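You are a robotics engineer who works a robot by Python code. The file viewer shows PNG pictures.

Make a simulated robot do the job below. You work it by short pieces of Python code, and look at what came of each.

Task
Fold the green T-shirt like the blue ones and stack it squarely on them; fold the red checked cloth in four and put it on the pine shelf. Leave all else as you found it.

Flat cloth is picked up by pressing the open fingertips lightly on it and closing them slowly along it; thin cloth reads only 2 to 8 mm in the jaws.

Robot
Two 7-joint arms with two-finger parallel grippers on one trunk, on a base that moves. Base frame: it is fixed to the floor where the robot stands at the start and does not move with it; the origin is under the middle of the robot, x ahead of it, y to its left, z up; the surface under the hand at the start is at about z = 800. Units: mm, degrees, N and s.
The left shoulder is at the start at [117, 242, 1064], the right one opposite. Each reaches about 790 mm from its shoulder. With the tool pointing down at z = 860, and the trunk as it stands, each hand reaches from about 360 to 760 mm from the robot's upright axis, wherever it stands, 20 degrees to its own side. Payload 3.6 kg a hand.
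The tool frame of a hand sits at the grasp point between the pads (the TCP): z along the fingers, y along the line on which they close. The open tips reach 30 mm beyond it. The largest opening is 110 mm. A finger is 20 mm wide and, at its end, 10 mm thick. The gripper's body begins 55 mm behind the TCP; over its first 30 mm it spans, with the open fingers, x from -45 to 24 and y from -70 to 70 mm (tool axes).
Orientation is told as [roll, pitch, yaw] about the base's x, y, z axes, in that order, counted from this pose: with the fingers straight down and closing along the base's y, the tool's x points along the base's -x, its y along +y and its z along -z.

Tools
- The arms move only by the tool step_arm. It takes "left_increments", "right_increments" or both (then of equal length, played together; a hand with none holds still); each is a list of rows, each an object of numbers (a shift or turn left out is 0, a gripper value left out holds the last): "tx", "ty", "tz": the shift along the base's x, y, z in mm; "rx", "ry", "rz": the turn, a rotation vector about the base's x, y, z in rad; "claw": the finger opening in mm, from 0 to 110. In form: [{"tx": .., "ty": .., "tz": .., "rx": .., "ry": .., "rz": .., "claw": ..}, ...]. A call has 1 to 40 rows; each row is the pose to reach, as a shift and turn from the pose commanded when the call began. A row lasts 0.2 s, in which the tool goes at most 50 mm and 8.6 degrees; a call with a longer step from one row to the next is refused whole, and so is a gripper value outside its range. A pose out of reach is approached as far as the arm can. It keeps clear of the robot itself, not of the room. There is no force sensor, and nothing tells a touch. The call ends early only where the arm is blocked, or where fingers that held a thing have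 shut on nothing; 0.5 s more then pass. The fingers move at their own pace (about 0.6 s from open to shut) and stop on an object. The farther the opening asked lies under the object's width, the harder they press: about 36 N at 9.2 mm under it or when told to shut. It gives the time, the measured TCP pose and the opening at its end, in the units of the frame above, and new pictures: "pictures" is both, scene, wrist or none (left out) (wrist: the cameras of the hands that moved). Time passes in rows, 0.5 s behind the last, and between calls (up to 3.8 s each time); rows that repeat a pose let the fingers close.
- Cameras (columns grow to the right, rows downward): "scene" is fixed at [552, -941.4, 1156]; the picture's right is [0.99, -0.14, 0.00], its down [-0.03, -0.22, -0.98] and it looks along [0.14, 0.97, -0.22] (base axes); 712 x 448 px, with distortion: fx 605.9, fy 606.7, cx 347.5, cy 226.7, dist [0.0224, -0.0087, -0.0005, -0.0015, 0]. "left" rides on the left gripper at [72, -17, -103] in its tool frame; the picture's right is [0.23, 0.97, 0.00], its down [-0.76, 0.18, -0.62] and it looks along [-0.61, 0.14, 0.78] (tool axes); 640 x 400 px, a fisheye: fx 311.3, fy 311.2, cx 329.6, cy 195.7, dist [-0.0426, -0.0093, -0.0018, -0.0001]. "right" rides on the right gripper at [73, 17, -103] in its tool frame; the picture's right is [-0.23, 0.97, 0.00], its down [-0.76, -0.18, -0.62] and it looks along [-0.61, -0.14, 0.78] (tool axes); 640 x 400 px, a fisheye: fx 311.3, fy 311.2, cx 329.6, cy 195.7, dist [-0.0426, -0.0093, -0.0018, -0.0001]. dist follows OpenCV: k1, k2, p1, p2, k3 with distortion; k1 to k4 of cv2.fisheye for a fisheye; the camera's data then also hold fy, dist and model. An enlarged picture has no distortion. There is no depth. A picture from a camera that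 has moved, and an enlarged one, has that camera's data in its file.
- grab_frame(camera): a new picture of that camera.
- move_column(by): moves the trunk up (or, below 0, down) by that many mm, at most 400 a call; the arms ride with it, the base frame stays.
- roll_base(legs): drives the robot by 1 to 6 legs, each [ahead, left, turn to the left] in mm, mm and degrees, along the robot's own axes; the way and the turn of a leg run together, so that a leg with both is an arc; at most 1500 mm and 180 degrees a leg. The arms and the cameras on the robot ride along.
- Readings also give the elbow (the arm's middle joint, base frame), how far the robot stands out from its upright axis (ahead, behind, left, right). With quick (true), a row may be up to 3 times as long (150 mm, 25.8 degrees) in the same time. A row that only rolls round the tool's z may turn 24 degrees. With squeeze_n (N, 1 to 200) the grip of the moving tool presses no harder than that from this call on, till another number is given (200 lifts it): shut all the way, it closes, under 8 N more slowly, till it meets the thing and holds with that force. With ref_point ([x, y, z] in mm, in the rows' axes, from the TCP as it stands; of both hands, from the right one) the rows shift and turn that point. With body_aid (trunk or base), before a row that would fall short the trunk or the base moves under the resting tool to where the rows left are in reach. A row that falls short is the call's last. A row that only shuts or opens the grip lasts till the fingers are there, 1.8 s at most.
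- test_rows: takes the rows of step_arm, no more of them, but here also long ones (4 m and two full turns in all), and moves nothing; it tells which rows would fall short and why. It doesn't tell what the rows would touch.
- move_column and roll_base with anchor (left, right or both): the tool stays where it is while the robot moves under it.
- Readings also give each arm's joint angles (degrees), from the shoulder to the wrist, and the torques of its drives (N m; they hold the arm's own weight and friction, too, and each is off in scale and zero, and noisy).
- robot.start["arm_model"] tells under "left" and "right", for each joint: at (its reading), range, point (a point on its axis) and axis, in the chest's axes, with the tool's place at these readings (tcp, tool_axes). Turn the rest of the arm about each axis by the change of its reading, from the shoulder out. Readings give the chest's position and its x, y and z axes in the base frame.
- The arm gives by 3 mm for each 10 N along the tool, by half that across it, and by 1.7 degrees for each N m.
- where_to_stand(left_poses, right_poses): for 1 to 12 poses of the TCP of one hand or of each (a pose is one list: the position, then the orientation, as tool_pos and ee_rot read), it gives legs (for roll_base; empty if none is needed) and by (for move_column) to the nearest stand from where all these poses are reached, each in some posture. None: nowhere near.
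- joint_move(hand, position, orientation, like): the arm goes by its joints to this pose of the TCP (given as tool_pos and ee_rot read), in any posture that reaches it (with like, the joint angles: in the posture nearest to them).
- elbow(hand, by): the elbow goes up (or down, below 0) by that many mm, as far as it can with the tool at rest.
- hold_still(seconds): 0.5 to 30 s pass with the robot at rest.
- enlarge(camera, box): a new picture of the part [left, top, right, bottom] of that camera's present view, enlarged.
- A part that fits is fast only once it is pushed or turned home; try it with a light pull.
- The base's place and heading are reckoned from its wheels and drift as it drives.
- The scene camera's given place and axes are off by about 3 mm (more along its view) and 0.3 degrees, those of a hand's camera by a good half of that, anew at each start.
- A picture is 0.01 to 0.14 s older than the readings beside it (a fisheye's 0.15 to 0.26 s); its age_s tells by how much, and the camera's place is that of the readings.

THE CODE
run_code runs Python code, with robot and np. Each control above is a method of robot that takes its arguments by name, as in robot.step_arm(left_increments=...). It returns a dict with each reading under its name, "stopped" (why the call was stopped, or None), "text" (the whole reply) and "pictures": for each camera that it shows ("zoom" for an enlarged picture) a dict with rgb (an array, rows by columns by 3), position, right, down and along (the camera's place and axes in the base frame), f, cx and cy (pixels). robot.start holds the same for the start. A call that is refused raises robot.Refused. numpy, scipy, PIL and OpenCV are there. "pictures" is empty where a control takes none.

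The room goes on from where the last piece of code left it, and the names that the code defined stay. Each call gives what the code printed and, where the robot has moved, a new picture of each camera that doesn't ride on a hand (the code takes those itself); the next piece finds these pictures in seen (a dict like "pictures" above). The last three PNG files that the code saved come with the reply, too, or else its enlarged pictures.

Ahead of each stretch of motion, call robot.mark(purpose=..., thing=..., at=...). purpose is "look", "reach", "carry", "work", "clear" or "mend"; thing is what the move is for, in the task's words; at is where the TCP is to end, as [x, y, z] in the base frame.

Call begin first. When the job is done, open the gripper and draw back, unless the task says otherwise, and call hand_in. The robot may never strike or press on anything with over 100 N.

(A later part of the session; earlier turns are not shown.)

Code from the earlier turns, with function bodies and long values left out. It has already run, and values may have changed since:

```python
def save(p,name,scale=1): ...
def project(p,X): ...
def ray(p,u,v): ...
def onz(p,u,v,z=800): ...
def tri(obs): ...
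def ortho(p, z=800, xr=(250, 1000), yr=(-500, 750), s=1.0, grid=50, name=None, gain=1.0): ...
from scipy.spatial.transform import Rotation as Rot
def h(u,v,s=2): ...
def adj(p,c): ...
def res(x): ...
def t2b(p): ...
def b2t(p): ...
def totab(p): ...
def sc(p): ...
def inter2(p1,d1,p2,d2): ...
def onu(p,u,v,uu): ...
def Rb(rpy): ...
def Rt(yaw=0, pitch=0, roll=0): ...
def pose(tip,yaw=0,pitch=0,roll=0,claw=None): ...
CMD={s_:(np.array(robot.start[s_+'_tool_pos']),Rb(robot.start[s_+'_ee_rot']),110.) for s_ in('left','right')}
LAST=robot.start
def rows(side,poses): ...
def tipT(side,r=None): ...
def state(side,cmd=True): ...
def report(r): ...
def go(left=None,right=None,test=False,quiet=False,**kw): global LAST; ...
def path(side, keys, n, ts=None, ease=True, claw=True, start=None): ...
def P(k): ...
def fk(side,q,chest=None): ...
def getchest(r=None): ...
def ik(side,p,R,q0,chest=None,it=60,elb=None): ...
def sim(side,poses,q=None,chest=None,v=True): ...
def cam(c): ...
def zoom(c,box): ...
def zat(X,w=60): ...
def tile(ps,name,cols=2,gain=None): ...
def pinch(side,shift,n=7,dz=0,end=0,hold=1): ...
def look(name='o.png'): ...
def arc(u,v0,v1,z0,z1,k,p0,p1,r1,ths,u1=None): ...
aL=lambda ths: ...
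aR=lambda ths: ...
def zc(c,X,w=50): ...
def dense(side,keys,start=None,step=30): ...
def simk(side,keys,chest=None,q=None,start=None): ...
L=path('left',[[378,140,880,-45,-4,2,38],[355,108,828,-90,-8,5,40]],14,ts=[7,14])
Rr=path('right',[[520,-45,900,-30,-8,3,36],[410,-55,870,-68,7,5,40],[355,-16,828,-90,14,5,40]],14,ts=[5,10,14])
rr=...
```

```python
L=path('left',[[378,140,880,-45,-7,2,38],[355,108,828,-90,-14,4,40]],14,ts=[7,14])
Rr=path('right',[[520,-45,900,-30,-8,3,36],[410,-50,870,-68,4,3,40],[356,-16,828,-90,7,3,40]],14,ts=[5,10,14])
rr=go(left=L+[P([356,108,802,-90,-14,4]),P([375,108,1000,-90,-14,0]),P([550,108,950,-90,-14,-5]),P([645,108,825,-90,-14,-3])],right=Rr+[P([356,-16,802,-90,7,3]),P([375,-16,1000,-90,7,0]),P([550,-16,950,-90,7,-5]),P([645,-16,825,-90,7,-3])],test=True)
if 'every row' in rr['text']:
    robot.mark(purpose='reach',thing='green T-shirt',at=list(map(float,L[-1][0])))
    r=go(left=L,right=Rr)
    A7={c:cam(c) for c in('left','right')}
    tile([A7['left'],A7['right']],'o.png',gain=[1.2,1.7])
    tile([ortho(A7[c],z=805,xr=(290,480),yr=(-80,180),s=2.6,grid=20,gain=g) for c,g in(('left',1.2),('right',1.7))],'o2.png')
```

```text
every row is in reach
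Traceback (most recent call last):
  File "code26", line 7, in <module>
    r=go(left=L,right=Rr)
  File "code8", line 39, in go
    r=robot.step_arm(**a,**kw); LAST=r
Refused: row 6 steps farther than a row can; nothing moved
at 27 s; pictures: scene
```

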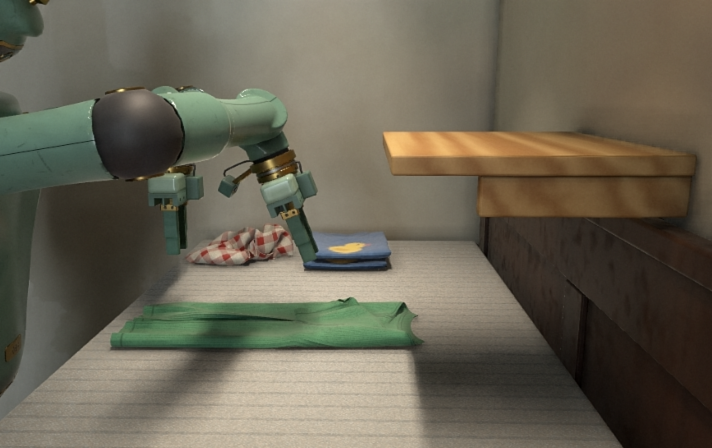

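```python
def steps(side,ps):
    q=[CMD[side]]+list(ps)
    return max(np.linalg.norm(a_[0]-b_[0]) for a_,b_ in zip(q[:-1],q[1:])),max(np.degrees(Rot.from_matrix(a_[1]@b_[1].T).magnitude()) for a_,b_ in zip(q[:-1],q[1:]))
def both(kl=None,kr=None,tl=None,tr=None,nmin=4,vmax=46,wmax=8.2,**kw):
    for n in range(nmin,41):
        L=path('left',kl,n,tl,**kw) if kl else None; R_=path('right',kr,n,tr,**kw) if kr else None
        st=[steps(s_,p) for s_,p in(('left',L),('right',R_)) if p]
        if all(a_<vmax and b_<wmax for a_,b_ in st): return L,R_
    raise Exception('too long')
L,Rr=both([[378,140,880,-45,-7,2,38],[355,108,828,-90,-14,4,40]],[[520,-45,900,-30,-8,3,36],[410,-50,870,-68,4,3,40],[356,-16,828,-90,7,3,40]],[7,14],[5,10,14])
print(len(L))
robot.mark(purpose='reach',thing='green T-shirt',at=list(map(float,L[-1][0])))
r=go(left=L,right=Rr)
A7={c:cam(c) for c in('left','right')}
tile([A7['left'],A7['right']],'o.png',gain=[1.2,1.7])
tile([ortho(A7[c],z=805,xr=(290,480),yr=(-80,180),s=2.6,grid=20,gain=g) for c,g in(('left',1.2),('right',1.7))],'o2.png')
```

```text
19
t 31.3 stopped None
left tip [354.4 108.3 828.3] ypr [-90.1 -13.9   4. ] err [-0.6  0.2  0.4] open 39.0 elbow [311.5 437.1 959.1] 
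   q [82.0, 31.5, -71.8, 135.9, 113.4, -115.2, 38.1] tau [7.74, 0.04, 4.72, 1.07, -0.05, 0.3, 0.09]
right tip [354.6 -16.3 828.7] ypr [-90.    6.9   3. ] err [-1.4 -0.3  0.7] open 39.5 elbow [ 444.2 -304.9  978.9] 
   q [87.2, 29.9, -77.1, 140.5, -146.9, 123.9, -17.2] tau [11.74, -0.31, 4.51, 0.31, -0.23, -0.24, 0.01]
chest [98.8, -0.4, 1069.2] base [-2.4, -1.8, -0.3] [460.0, 270.0, 450.0, 440.0]
at 31 s; pictures: scene, o.png, o2.png
```

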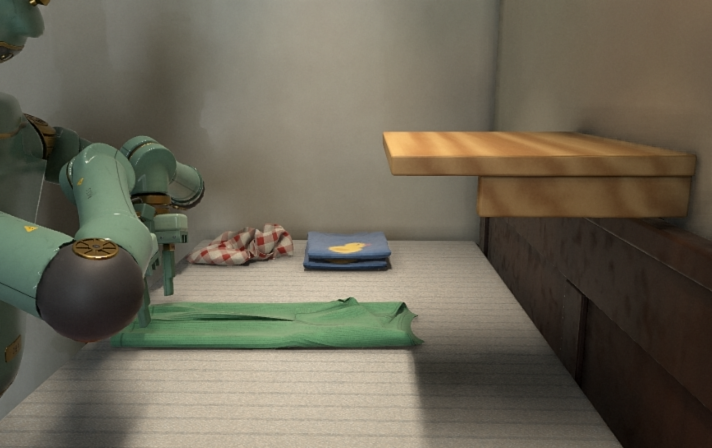

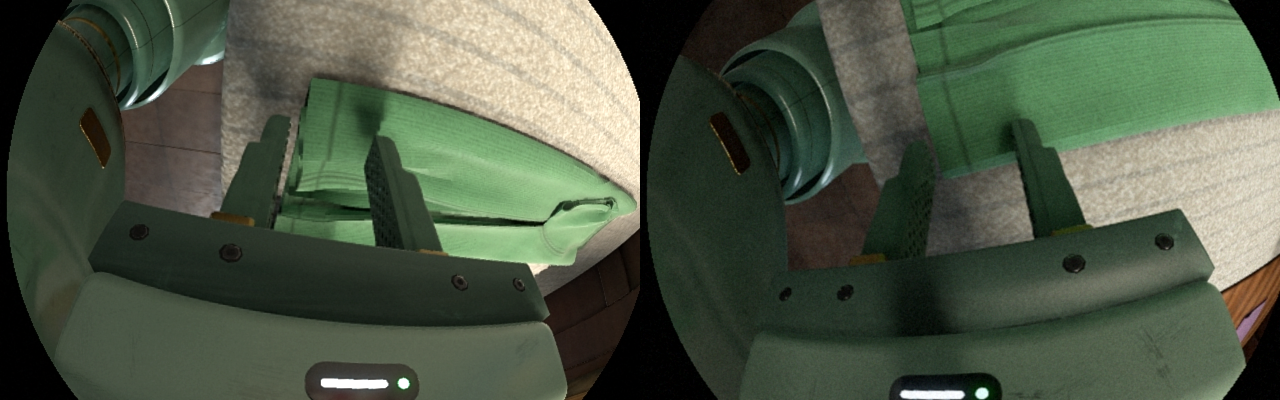

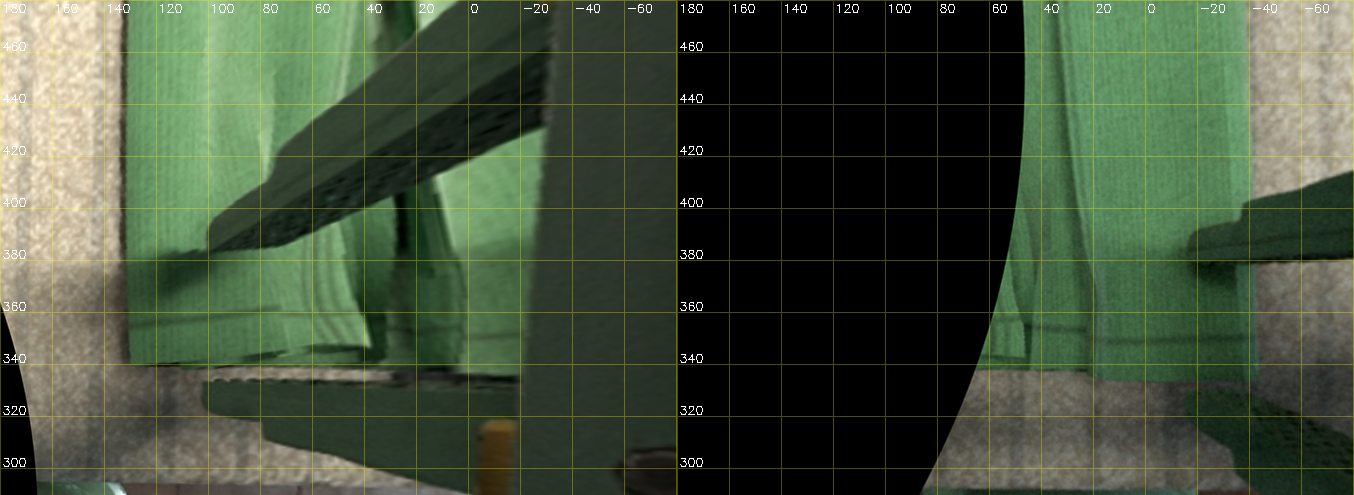

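```python
L=path('left',[[356,105,814,-90,-14,4,40],[356,104,803,-90,-14,4,40]],4)
Rr=path('right',[[353,-16,814,-90,7,3,40],[353,-16,803,-90,7,3,40]],4)
robot.mark(purpose='reach',thing='green T-shirt',at=list(map(float,L[-1][0])))
r=go(left=L,right=Rr)
eL=tipT('left')[2]-state('left')[2]; eR=tipT('right')[2]-state('right')[2]; print(eL,eR)
if 1.3<eL<5 and 1.3<eR<5:
    r=go(left=pinch('left',[15,0,0],dz=-1,n=8),right=pinch('right',[15,0,0],dz=-1,n=8))
tile([zoom('left',[220,40,440,200]),zoom('right',[220,40,440,200])],'o.png',gain=[1.2,1.8])
```

```text
t 32.6 stopped None
left tip [355.8 104.1 803.6] ypr [-90.  -13.9   4. ] err [-0.2  0.1  0.7] open 39.0 elbow [304.1 432.5 938.8] 
   q [77.5, 30.9, -73.2, 134.6, 107.7, -114.6, 36.0] tau [6.82, 0.16, 4.84, 1.41, -0.18, 0.23, 0.01]
right tip [351.9 -15.3 804.6] ypr [-90.    6.9   3.1] err [-1.2  0.7  1.6] open 39.5 elbow [ 440.8 -308.9  973.9] 
   q [86.3, 30.7, -82.4, 140.3, -148.8, 118.6, -14.3] tau [10.62, 0.02, 3.75, 0.83, -0.15, -0.12, 0.0]
chest [98.2, 0.1, 1069.4] base [-2.4, -1.8, -0.3] [450.0, 270.0, 450.0, 440.0]
0.6494440494868741 1.560861680436119
at 33 s; pictures: scene, o.png
```

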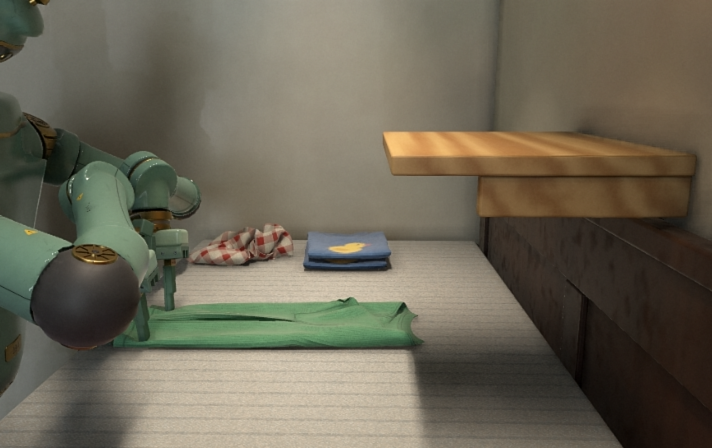

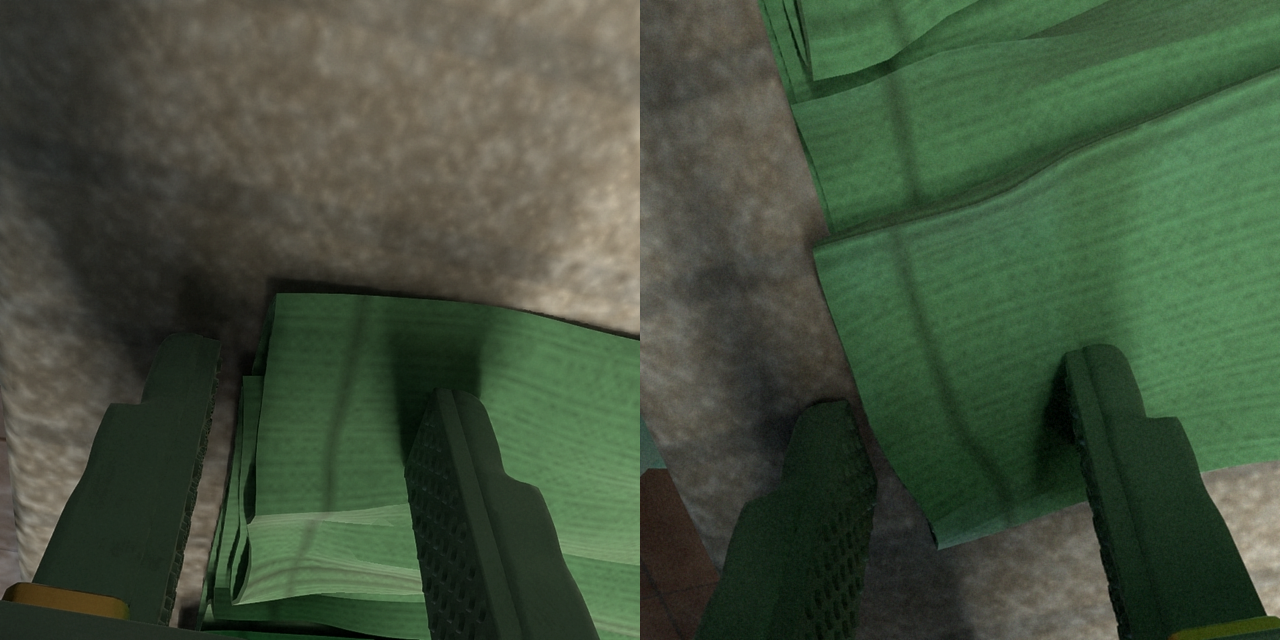

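```python
def pinch2(side,shift,dz0,n=8,dz=0,end=0,hold=1):
    k=state(side); k[2]+=dz0; c0=k[6]; out=[P(k)]
    for i in range(1,n+1):
        t=i/n; kk=k.copy(); kk[:3]+=np.array(shift)*t; kk[2]+=dz*t; kk[6]=c0+(end-c0)*t; out.append(P(kk))
    return out+[out[-1]]*hold
r=go(left=pinch2('left',[15,0,0],-2.2,dz=-0.8),right=pinch2('right',[15,0,0],-1,dz=-0.7))
tile([zoom('left',[220,40,440,200]),zoom('right',[220,40,440,200])],'o.png',gain=[1.2,1.8])
```

```text
t 34.8 stopped None
left tip [368.3 104.  803.4] ypr [-90.  -14.2   4. ] err [-2.7  0.1  3.4] open 6.2 elbow [303.3 431.8 938. ] 
   q [77.3, 30.7, -72.2, 131.8, 107.6, -113.9, 32.9] tau [6.93, 0.96, 3.73, -0.42, -0.53, -0.55, 0.01]
right tip [365.  -15.6 805.3] ypr [-89.7   7.1   3.2] err [-3.1  0.3  4. ] open 3.2 elbow [ 439.7 -315.1  976. ] 
   q [86.6, 31.9, -81.8, 138.2, -147.4, 117.0, -16.9] tau [9.78, 1.89, 3.51, -0.92, -0.64, -0.26, -0.05]
chest [96.6, 0.3, 1070.0] base [-2.5, -1.8, -0.3] [450.0, 270.0, 440.0, 450.0]
at 35 s; pictures: scene, o.png
```

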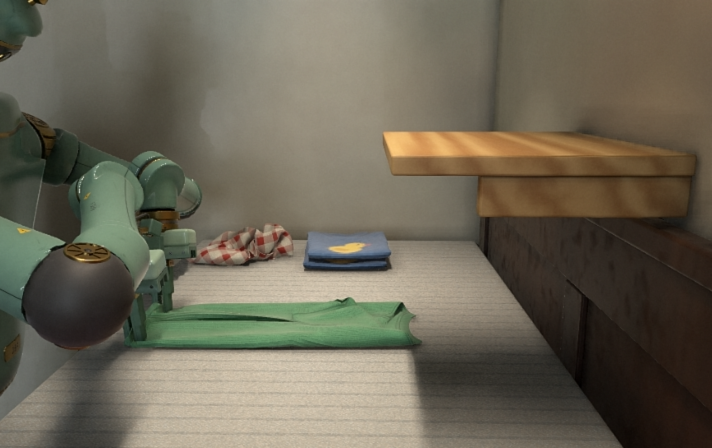

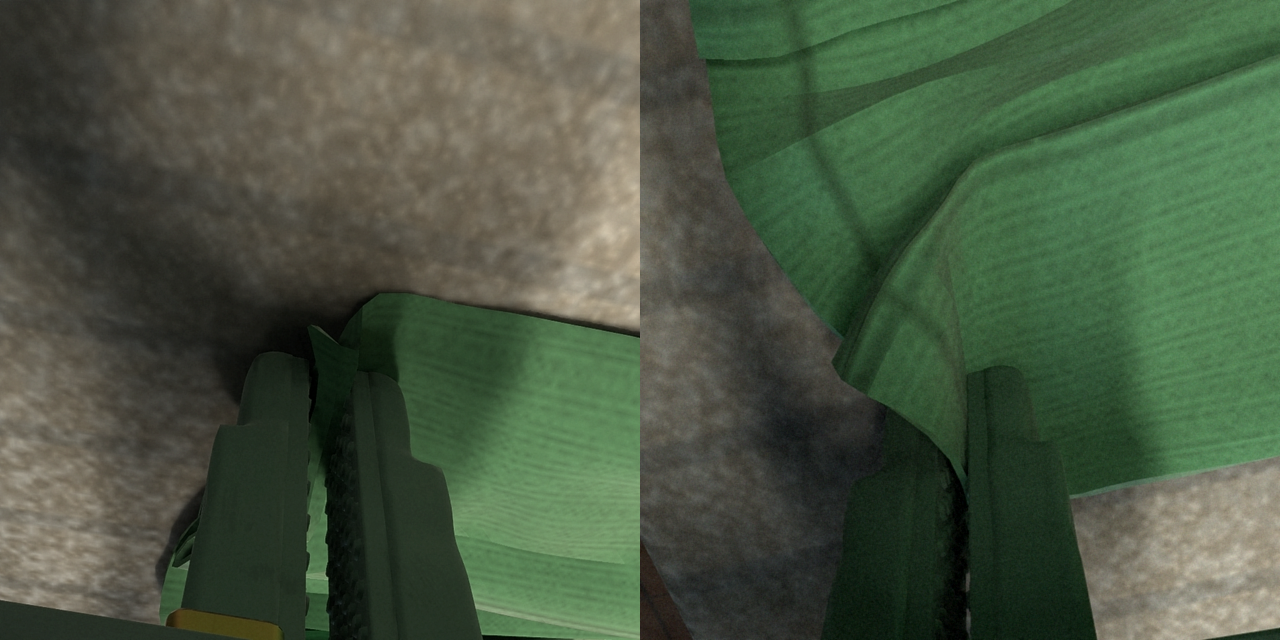

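```python
L,Rr=both([[373,104,840,-90,-14,4,0],[378,104,920,-90,-14,2,0],[385,104,1005,-90,-14,0,0]],[[370,-16,840,-90,7,3,0],[376,-16,920,-90,7,2,0],[384,-16,1005,-90,7,0,0]],nmin=10)
go(left=L,right=Rr,test=True)
robot.mark(purpose='work',thing='green T-shirt',at=list(map(float,L[-1][0])))
r=go(left=L,right=Rr)
Z=zoom('scene',[90,130,440,380]); save(Z,'z.png',1.8)
A8={c:cam(c) for c in('left','right','scene')}
tile([A8['left'],A8['right']],'o.png',gain=[1.1,1.6])
tile([ortho(A8[c],z=808,xr=(400,830),yr=(-100,200),s=1.6,gain=g) for c,g in(('scene',1),('left',1),('right',1.6))],'o2.png',cols=3)
```

```text
every row is in reach
t 37.3 stopped None
left tip [ 384.5  104.6 1004.7] ypr [-89.8 -14.2  -0.1] err [-0.4  0.7 -0.3] open 5.5 elbow [ 339.2  422.4 1109. ] 
   q [112.5, 27.6, -66.1, 118.4, 150.0, -118.5, 36.7] tau [8.45, -0.36, 5.9, -1.82, -0.03, 0.41, 0.03]
right tip [ 382.7  -15.9 1005.7] ypr [-90.1   7.1   0.2] err [-1.4  0.   0.7] open 3.2 elbow [ 455.9 -296.3 1103.8] 
   q [111.1, 28.0, -60.9, 125.2, -119.6, 134.2, -28.3] tau [12.71, -0.38, 4.59, -2.61, -0.12, -0.29, -0.08]
chest [98.9, -0.1, 1068.9] base [-2.4, -1.8, -0.3] [480.0, 270.0, 430.0, 440.0]
at 38 s; pictures: scene, z.png, o.png, o2.png
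```

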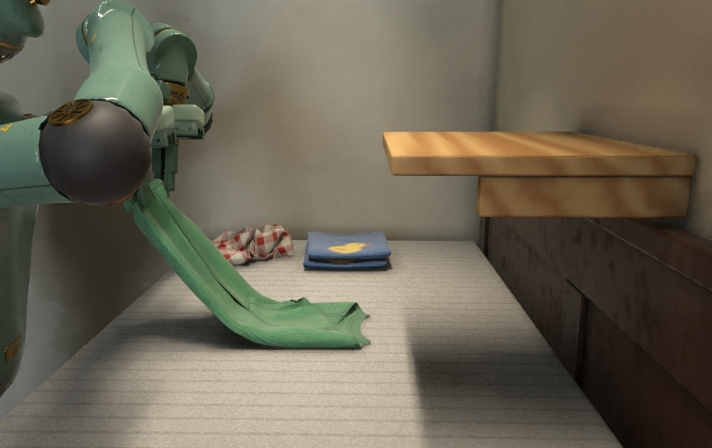

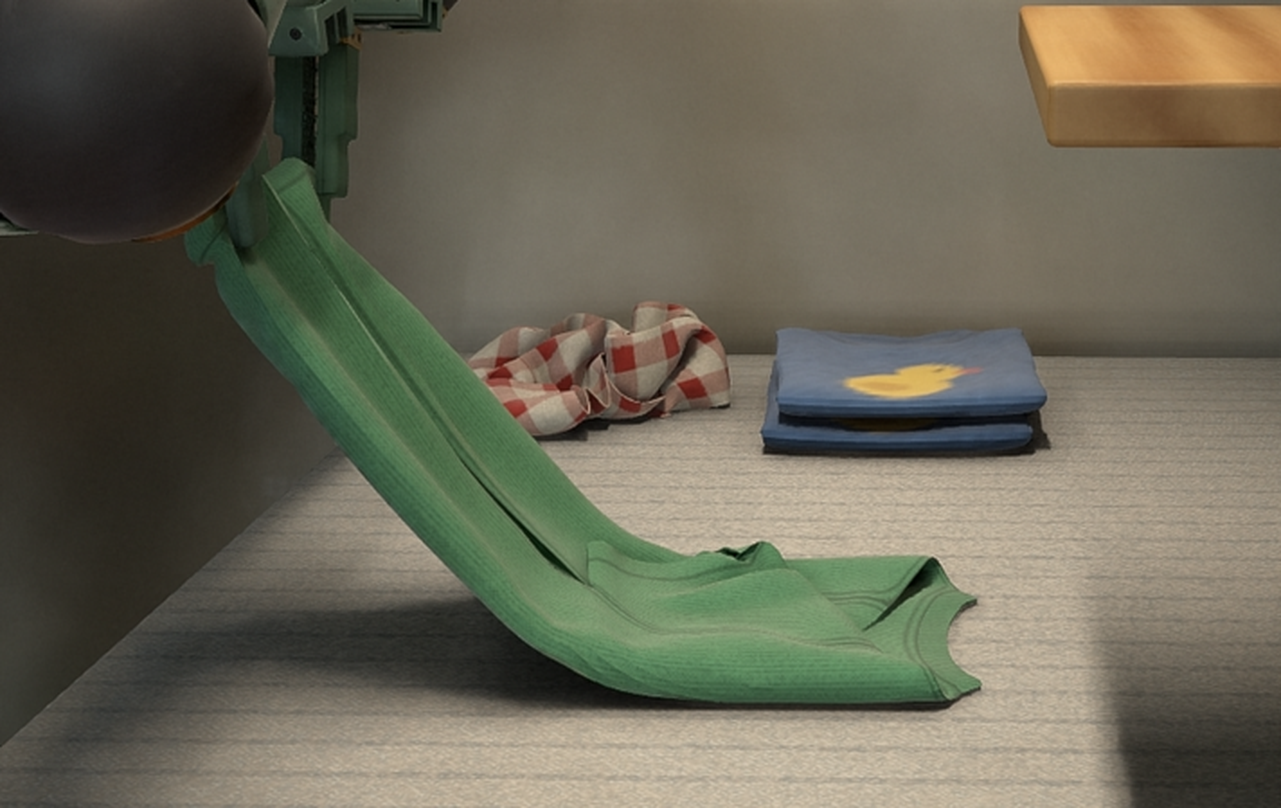

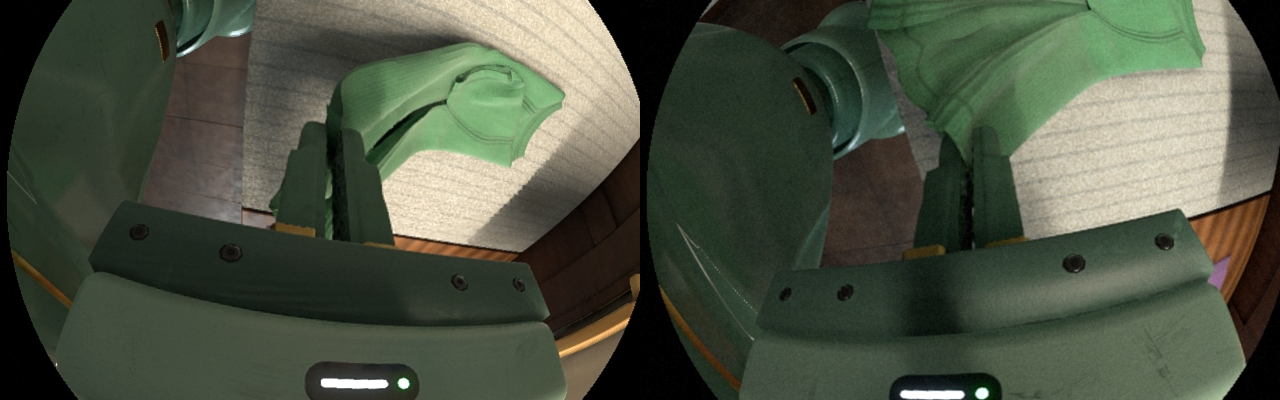

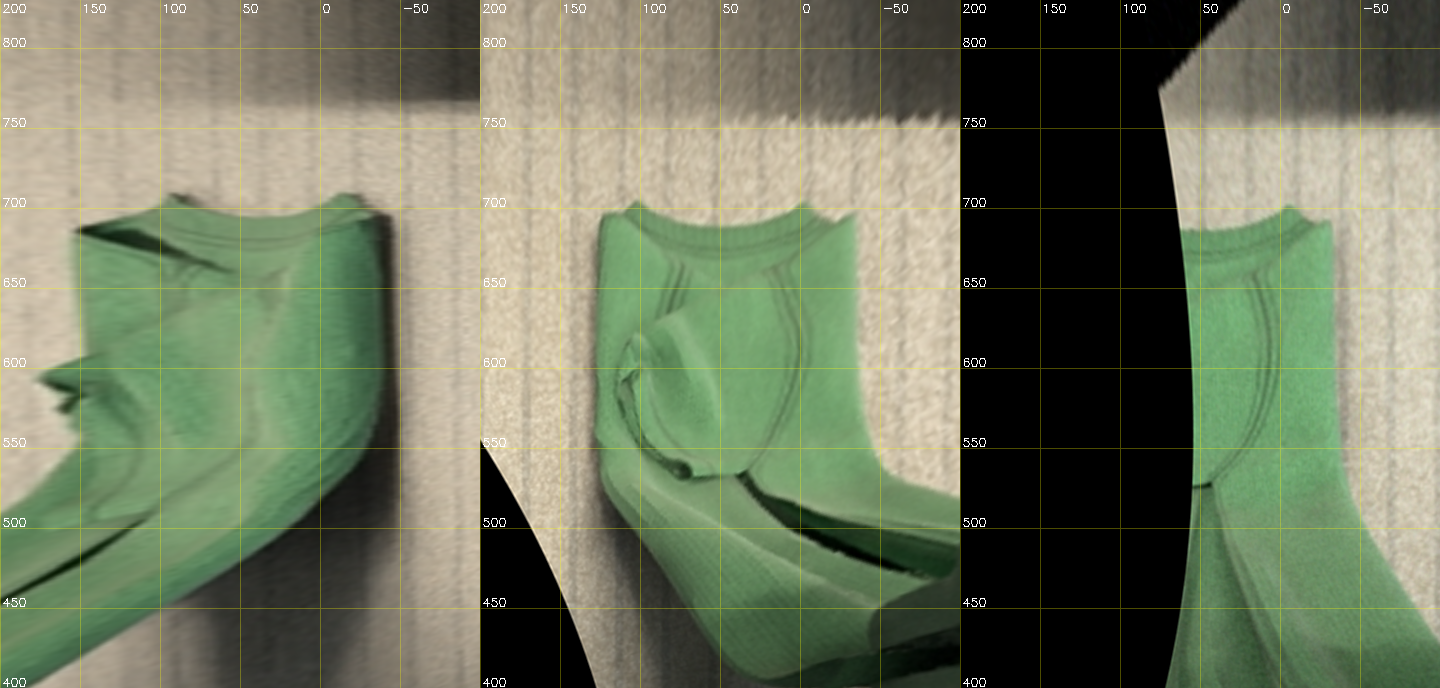

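```python
arcp=[(432,1002,-3),(492,990,-6),(552,964,-7),(606,921,-5),(645,872,-1),(663,830,2)]
L,Rr=both([[u,103,z,-90,-14,ro,0] for u,z,ro in arcp],[[u,-17,z,-90,7,ro,0] for u,z,ro in arcp],nmin=16)
rr=go(left=L,right=Rr,test=True)
if 'every row' in rr['text']:
    robot.mark(purpose='work',thing='green T-shirt',at=list(map(float,L[-1][0])))
    r=go(left=L,right=Rr)
    Z=zoom('scene',[180,220,420,380]); save(Z,'z.png',1.8)
    A9={c:cam(c) for c in('left','right','scene')}
    tile([A9['left'],A9['right']],'o.png',gain=[1.1,1.6])
    tile([ortho(A9[c],z=815,xr=(440,760),yr=(-80,180),s=2.4,grid=20,gain=g) for c,g in(('left',1),('right',1.6))],'o2.png',cols=2)
```

```text
every row is in reach
t 41.6 stopped None
left tip [662.4 102.9 830.3] ypr [-90.1 -13.9   2. ] err [-0.6 -0.1  0.3] open 5.5 elbow [ 385.7  261.9 1016.1] 
   q [94.1, -3.9, -59.5, 37.5, 105.0, -110.2, -26.9] tau [13.07, -0.85, 2.83, 2.43, 0.03, 0.44, 0.05]
right tip [661.9 -17.4 830. ] ypr [-90.1   7.2   2. ] err [-1.1 -0.5 -0.1] open 3.2 elbow [ 463.4 -262.7 1032.9] 
   q [98.8, 22.4, -80.3, 68.6, -129.4, 105.4, -68.4] tau [17.84, 0.24, 5.68, 0.46, -0.09, -0.33, -0.11]
chest [98.6, -0.2, 1069.4] base [-2.4, -1.8, -0.3] [730.0, 270.0, 300.0, 410.0]
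at 42 s; pictures: scene, z.png, o.png, o2.png
```

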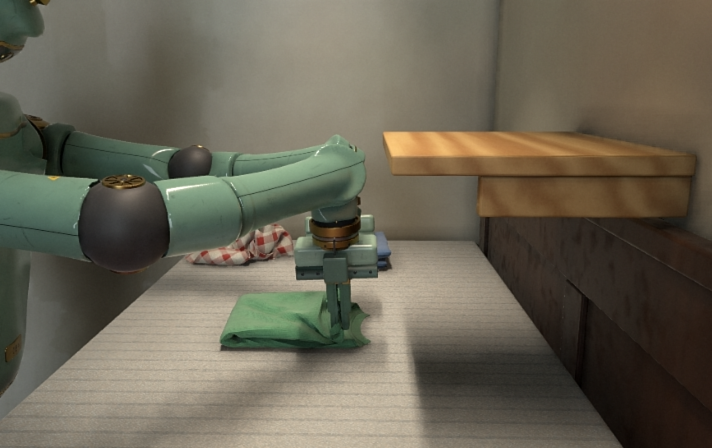

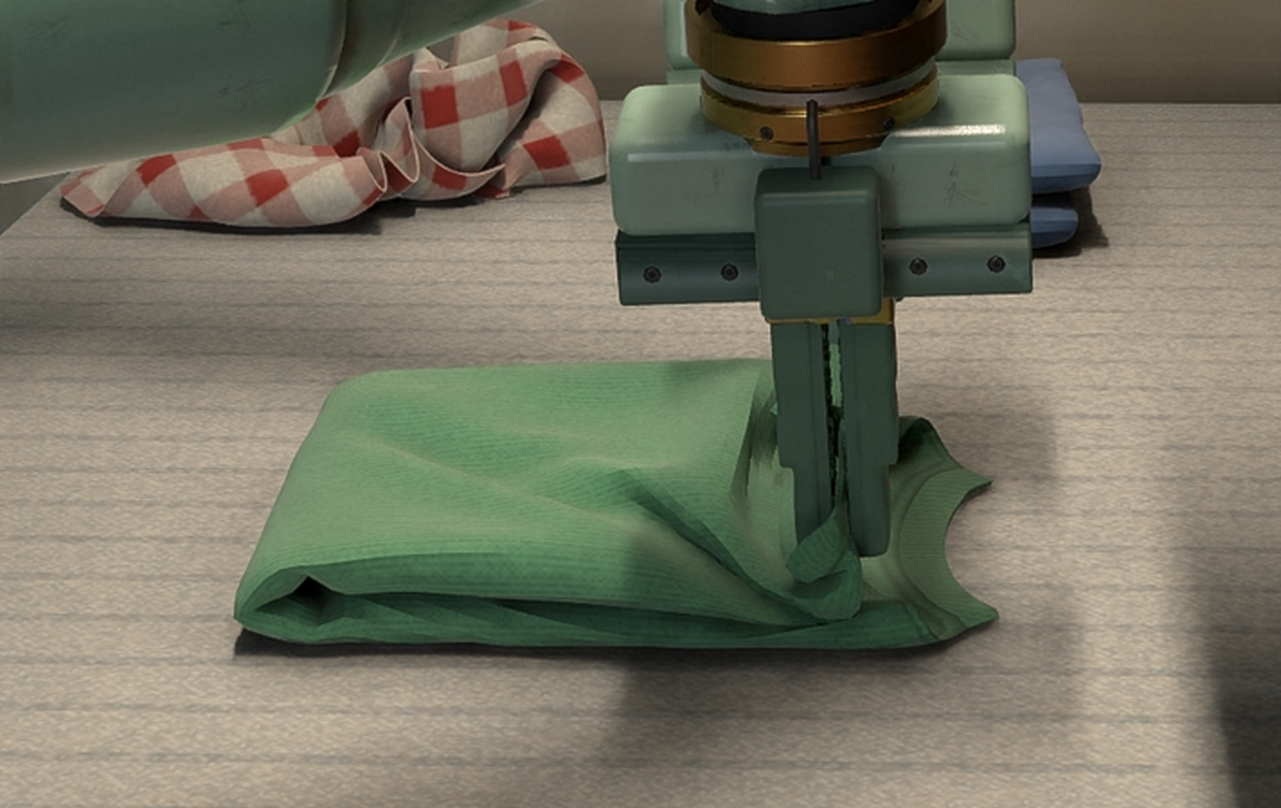

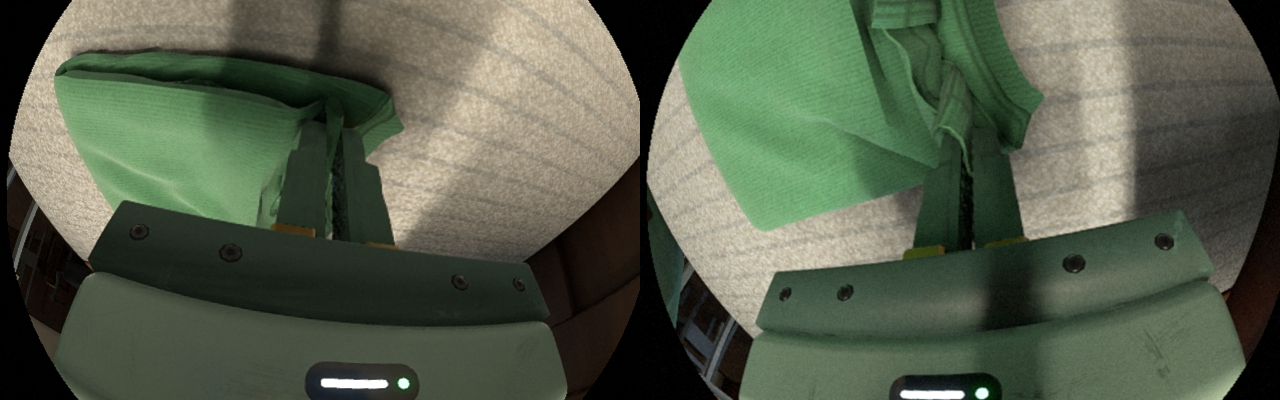

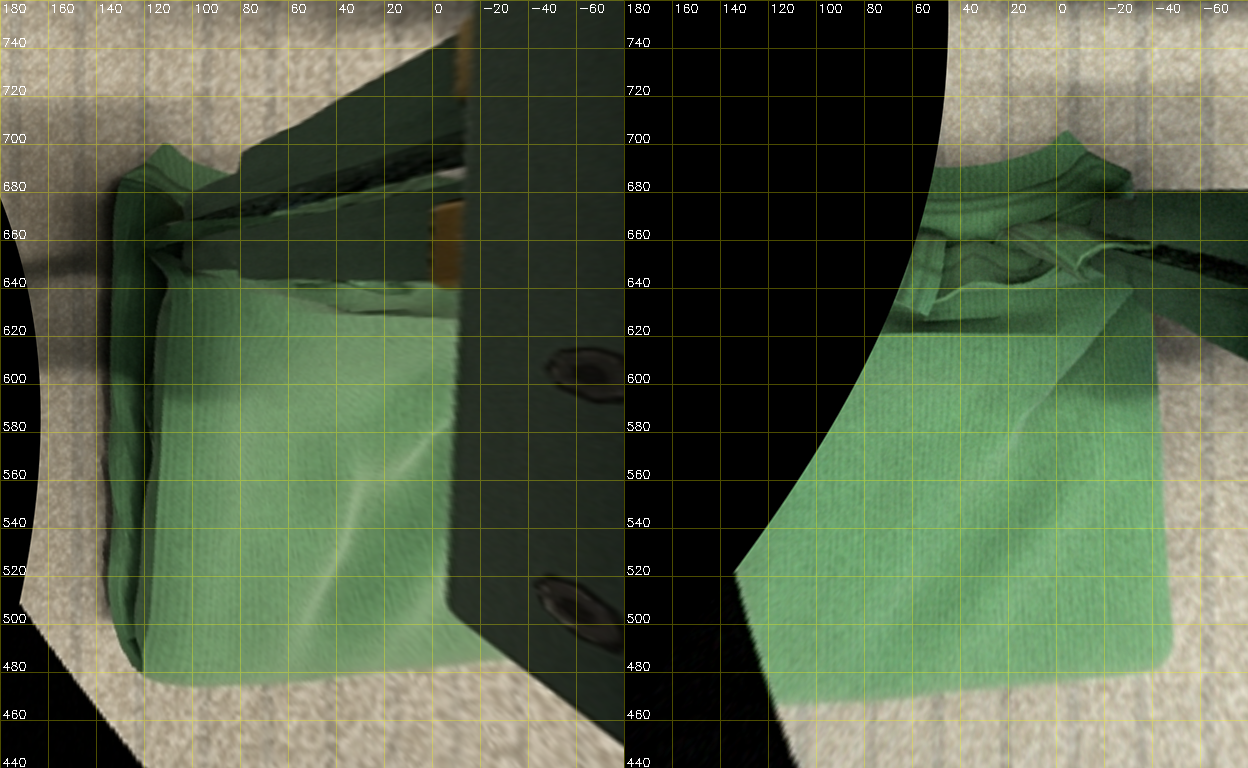

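```python
a=[zoom('right',[190,0,400,180]),zoom('left',[220,60,420,230])]
tile(a,'o.png',gain=[1.7,1.3])
save(zat([640,20,830],60),'z.png',1.7)
```

```text
at 42 s; pictures: o.png, z.png
```

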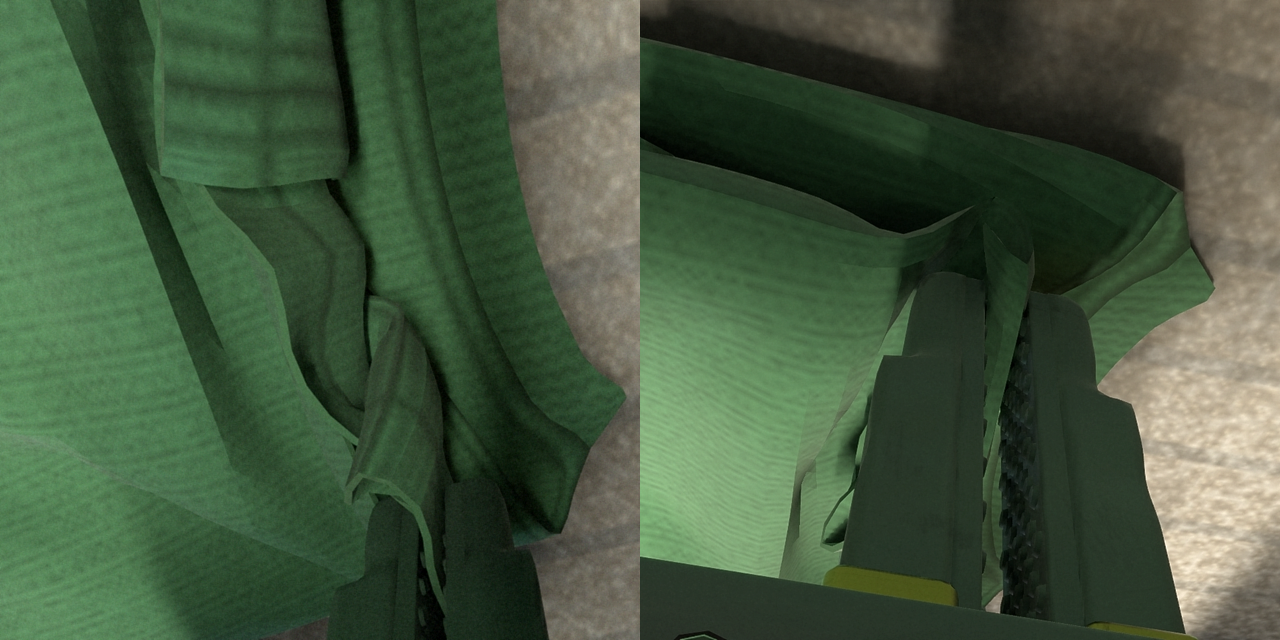

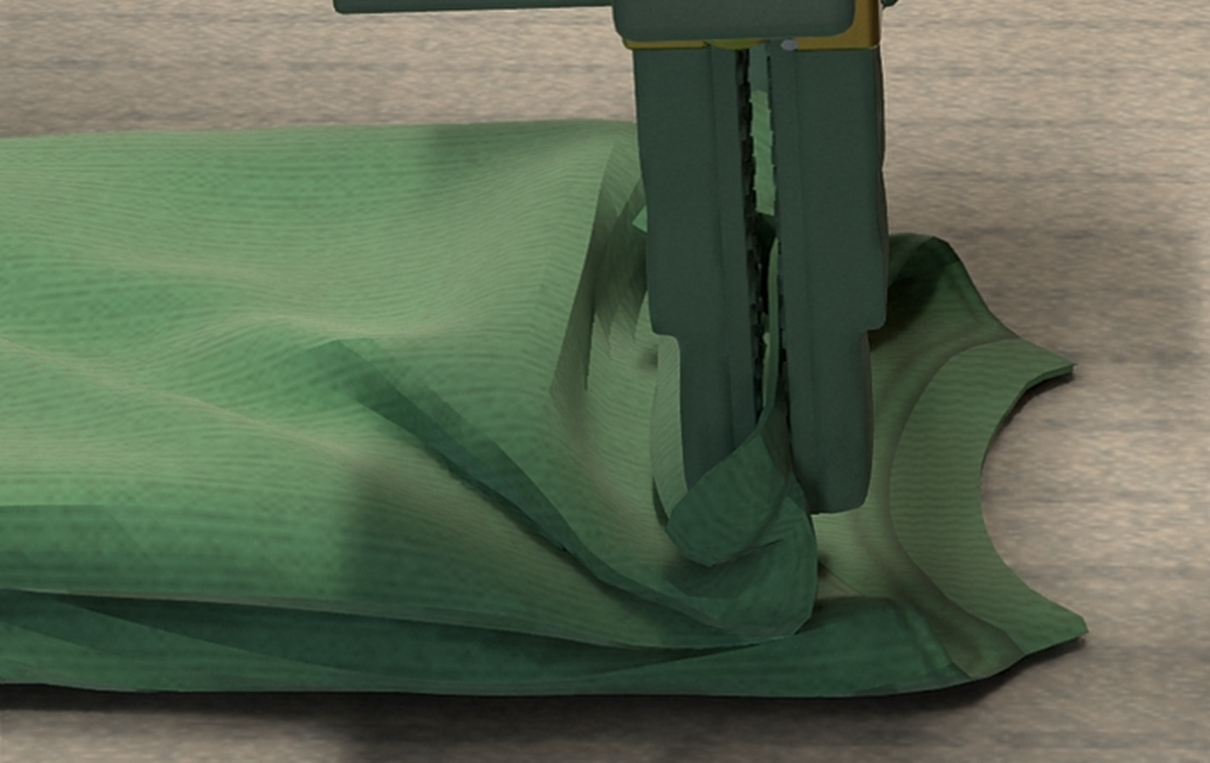

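```python
seq=[(668,829,3,0),(672,828,5,0),(675,827,6,10),(681,826,8,20),(692,825,11,20),(704,825,14,20),(716,826,17,20),(722,834,19,20),(716,858,20,24),(695,885,19,30),(660,905,16,36),(620,915,12,42),(590,918,9,46)]
L=[P([u,103-max(0,i-8)*2,z,-90,-14+max(0,i-8)*1,ro,c]) for i,(u,z,ro,c) in enumerate(seq)]
Rr=[P([u,-17-[0,0,0,0,0,0,0,0,2,12,35,62,90][i],z,-90,7,ro,c]) for i,(u,z,ro,c) in enumerate(seq)]
rr=go(left=L,right=Rr,test=True)
if 'every row' in rr['text']:
    robot.mark(purpose='clear',thing='green T-shirt',at=list(map(float,L[-1][0])))
    r=go(left=L,right=Rr)
    Z=zoom('scene',[200,250,400,375]); save(Z,'z.png',1.8)
    A9={c:cam(c) for c in('left','right','scene')}
    tile([A9['left'],A9['right']],'o.png',gain=[1.1,1.6])
    tile([ortho(A9[c],z=815,xr=(440,760),yr=(-80,180),s=2.4,grid=20,gain=g) for c,g in(('left',1),('scene',1))],'o2.png',cols=2)
```

```text
every row is in reach
t 46.1 stopped None
left tip [588.7  95.1 919.3] ypr [-90.1  -9.9   8.9] err [-1.2  0.1  1.3] open 46.2 elbow [ 377.6  342.6 1042. ] 
   q [99.7, 11.4, -67.6, 79.6, 118.0, -118.8, 6.4] tau [11.22, -1.25, 6.42, 0.71, -0.06, 0.42, 0.05]
right tip [ 588.9 -106.7  918.9] ypr [-89.9   6.9   9.1] err [-1.1  0.4  0.9] open 45.8 elbow [ 422.3 -382.9 1071. ] 
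   q [105.6, 45.9, -76.9, 104.4, -130.0, 113.5, -59.5] tau [14.28, -0.56, 6.46, -0.79, -0.17, -0.36, -0.03]
chest [98.4, -0.1, 1069.6] base [-2.4, -1.8, -0.3] [640.0, 270.0, 350.0, 520.0]
at 46 s; pictures: scene, z.png, o.png, o2.png
```

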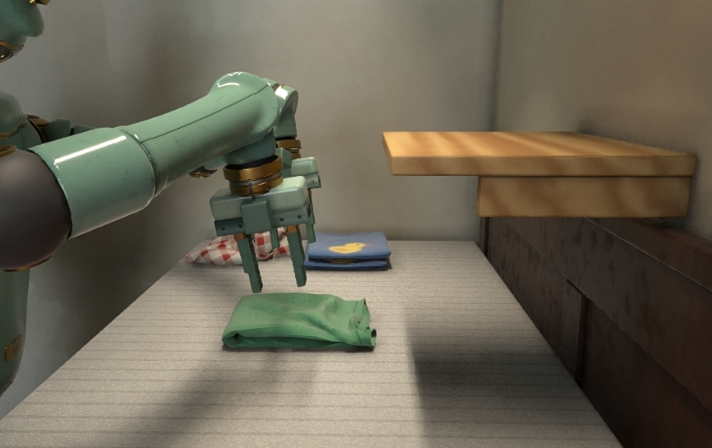

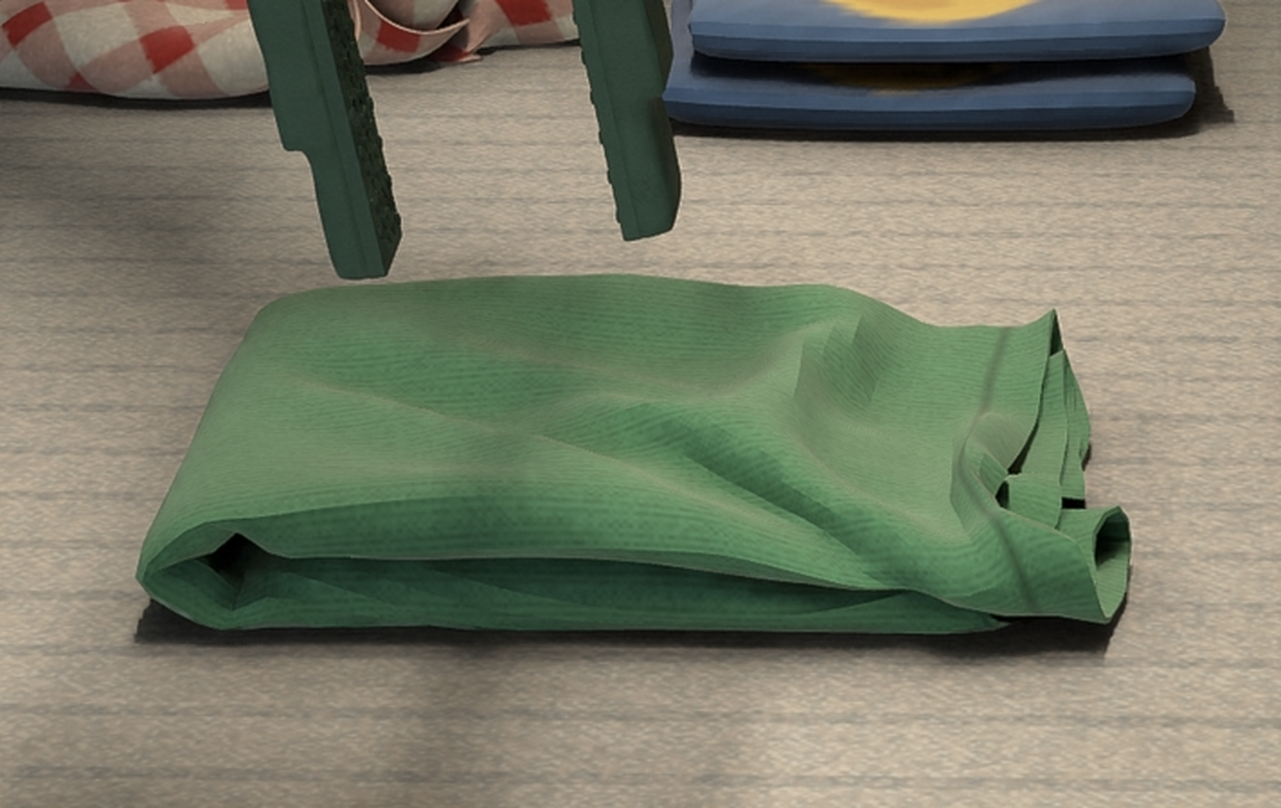

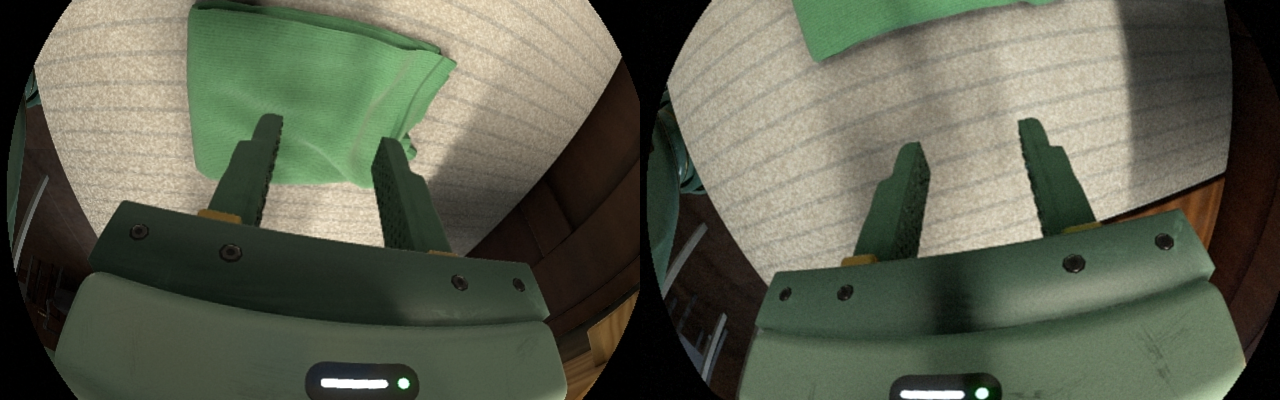

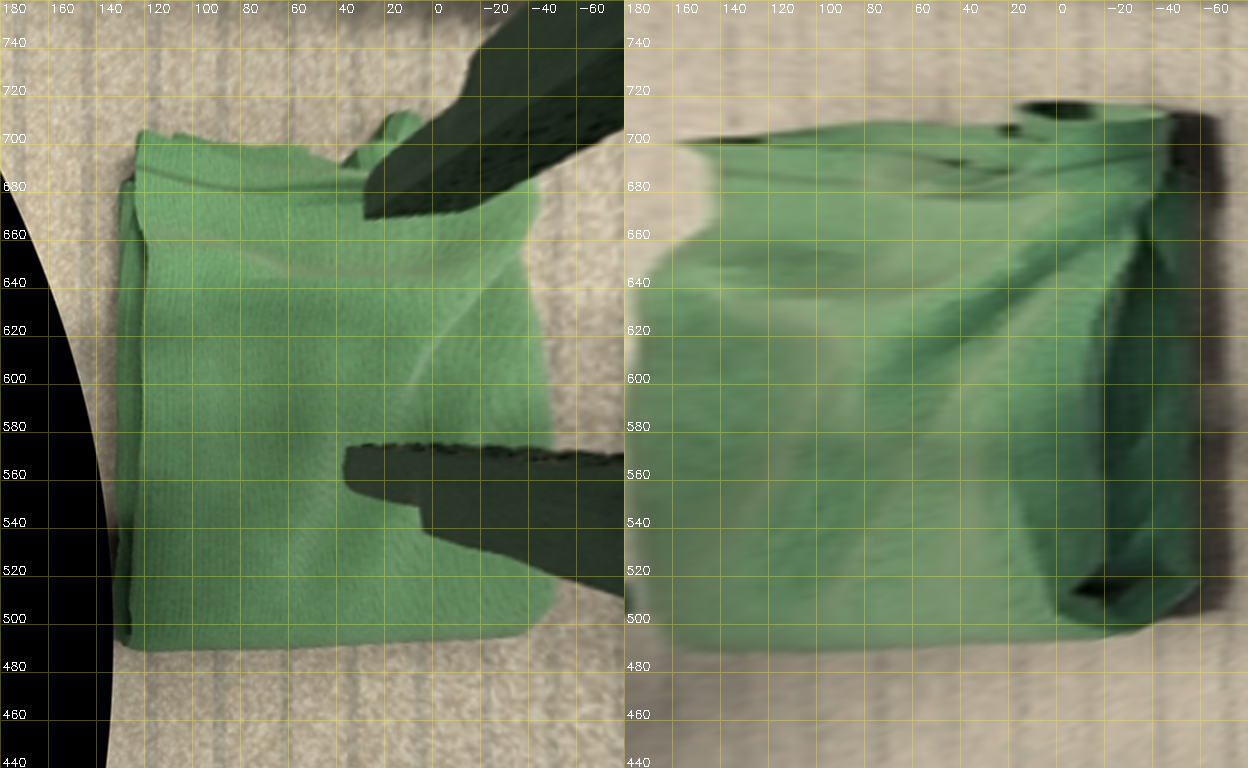

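```python
def sync(r):
    global LAST
    LAST=r
    for s_ in('left','right'): CMD[s_]=(np.array(r[s_+'_tool_pos']),Rb(r[s_+'_ee_rot']),CMD[s_][2])
robot.mark(purpose='reach',thing='green T-shirt',at=list(map(float,P([515,47,845,-90,0,12])[0])))
r=robot.roll_base(legs=[[0,0,-9]]); sync(r); report(r)
L,Rr=both([[550,35,890,-90,-3,11,58],[514,47,850,-90,0,12,60]],[[470,-235,940,-55,3,3,60],[400,-240,960,-20,0,0,60]],nmin=8)
rr=go(left=L,right=Rr,test=True)
print(len(L))
q=simk('left',[[514,47,850,-90,0,12,0],[535,47,812,-90,0,38,0],[600,60,1010,-90,0,0,0],[640,300,1070,-150,0,-15,0],[655,555,1030,-177,0,-40,0],[660,470,930,-177,0,-50,0],[664,397,850,-177,0,-55,0]])
if 'every row' in rr['text']:
    r=go(left=L,right=Rr)
    A10={c:cam(c) for c in('left','scene')}
    tile([ortho(A10[c],z=812,xr=(440,760),yr=(-80,180),s=2.4,grid=20,gain=g) for c,g in(('left',1),('scene',1))],'o2.png',cols=2)
    save(zat([510,30,830],70),'z.png',1.5)
```

```text
t 47.5 stopped None
left tip [596.6  -0.6 918.9] ypr [-99.2  -9.9   8.9] err [0. 0. 0.] open 46.2 elbow [ 426.6  277.6 1042. ] 
   q [99.6, 11.3, -67.6, 79.5, 118.0, -118.8, 6.4] tau [11.73, -0.92, 6.16, 0.78, -0.05, 0.26, 0.12]
right tip [ 564.7 -199.2  918.6] ypr [-99.1   6.9   9.1] err [0. 0. 0.] open 45.8 elbow [ 355.6 -445.3 1070.9] 
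   q [105.6, 45.9, -76.9, 104.4, -130.0, 113.4, -59.5] tau [14.64, -0.19, 6.01, -0.7, -0.17, -0.36, -0.01]
chest [97.4, -16.1, 1069.7] base [-0.3, -1.7, -9.3] [640.0, 280.0, 350.0, 520.0]
every row is in reach
13
  left [514.  47. 850.] e 0.0 [  98.   21.  -81.  108.  113. -120.   34.] elb [ 415.  329. 1027.] wr [ 468.   47. 1065.]
  left [535.  47. 812.] e 0.0 [  88.   23.  -88.  120.   76. -119.   43.] elb [402. 336. 975.] wr [400.  47. 985.]
  left [ 600.   60. 1010.] e 0.2 [ 119.   10.  -79.   63.  148. -137.   17.] elb [ 419.  268. 1141.] wr [ 600.   60. 1230.]
  left [ 640.  300. 1070.] e 8.8 [ 129.   17.  -96.   34.  162. -162.  -65.] elb [ 400.  307. 1182.] wr [ 666.  251. 1281.]
  left [ 655.  555. 1030.] e 0.1 [ 118.   35.  -84.   37.   93. -133. -137.] elb [ 383.  396. 1124.] wr [ 662.  414. 1199.]
  left [660. 470. 930.] e 0.0 [ 107.   33.  -91.   57.  100. -142. -107.] elb [ 393.  389. 1070.] wr [ 669.  302. 1071.]
  left [664. 397. 850.] e 0.1 [  99.   22.  -96.   52.   99. -142.  -96.] elb [ 414.  334. 1028.] wr [673. 217. 976.]
t 50.6 stopped None
left tip [513.6  47.5 849.8] ypr [-89.9  -0.2  11.9] err [-0.4  0.6 -0.1] open 60.2 elbow [ 415.   331.3 1031.1] 
   q [98.6, 21.7, -81.8, 107.9, 113.3, -118.2, 33.9] tau [9.94, -0.45, 6.83, 0.06, -0.06, 0.01, 0.0]
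right tip [ 400.2 -240.2  960. ] ypr [-20.1   0.1  -0.2] err [ 0.3 -0.1  0. ] open 60.8 elbow [ 287.1 -499.2 1120.1] 
   q [122.9, 60.8, -84.0, 130.4, -113.6, 125.1, -131.7] tau [10.13, -2.33, 4.75, -2.6, -0.04, -0.09, 0.01]
chest [97.4, -15.9, 1069.7] base [-0.3, -1.7, -9.3] [550.0, 280.0, 390.0, 560.0]
at 51 s; pictures: scene, o2.png, z.png
```

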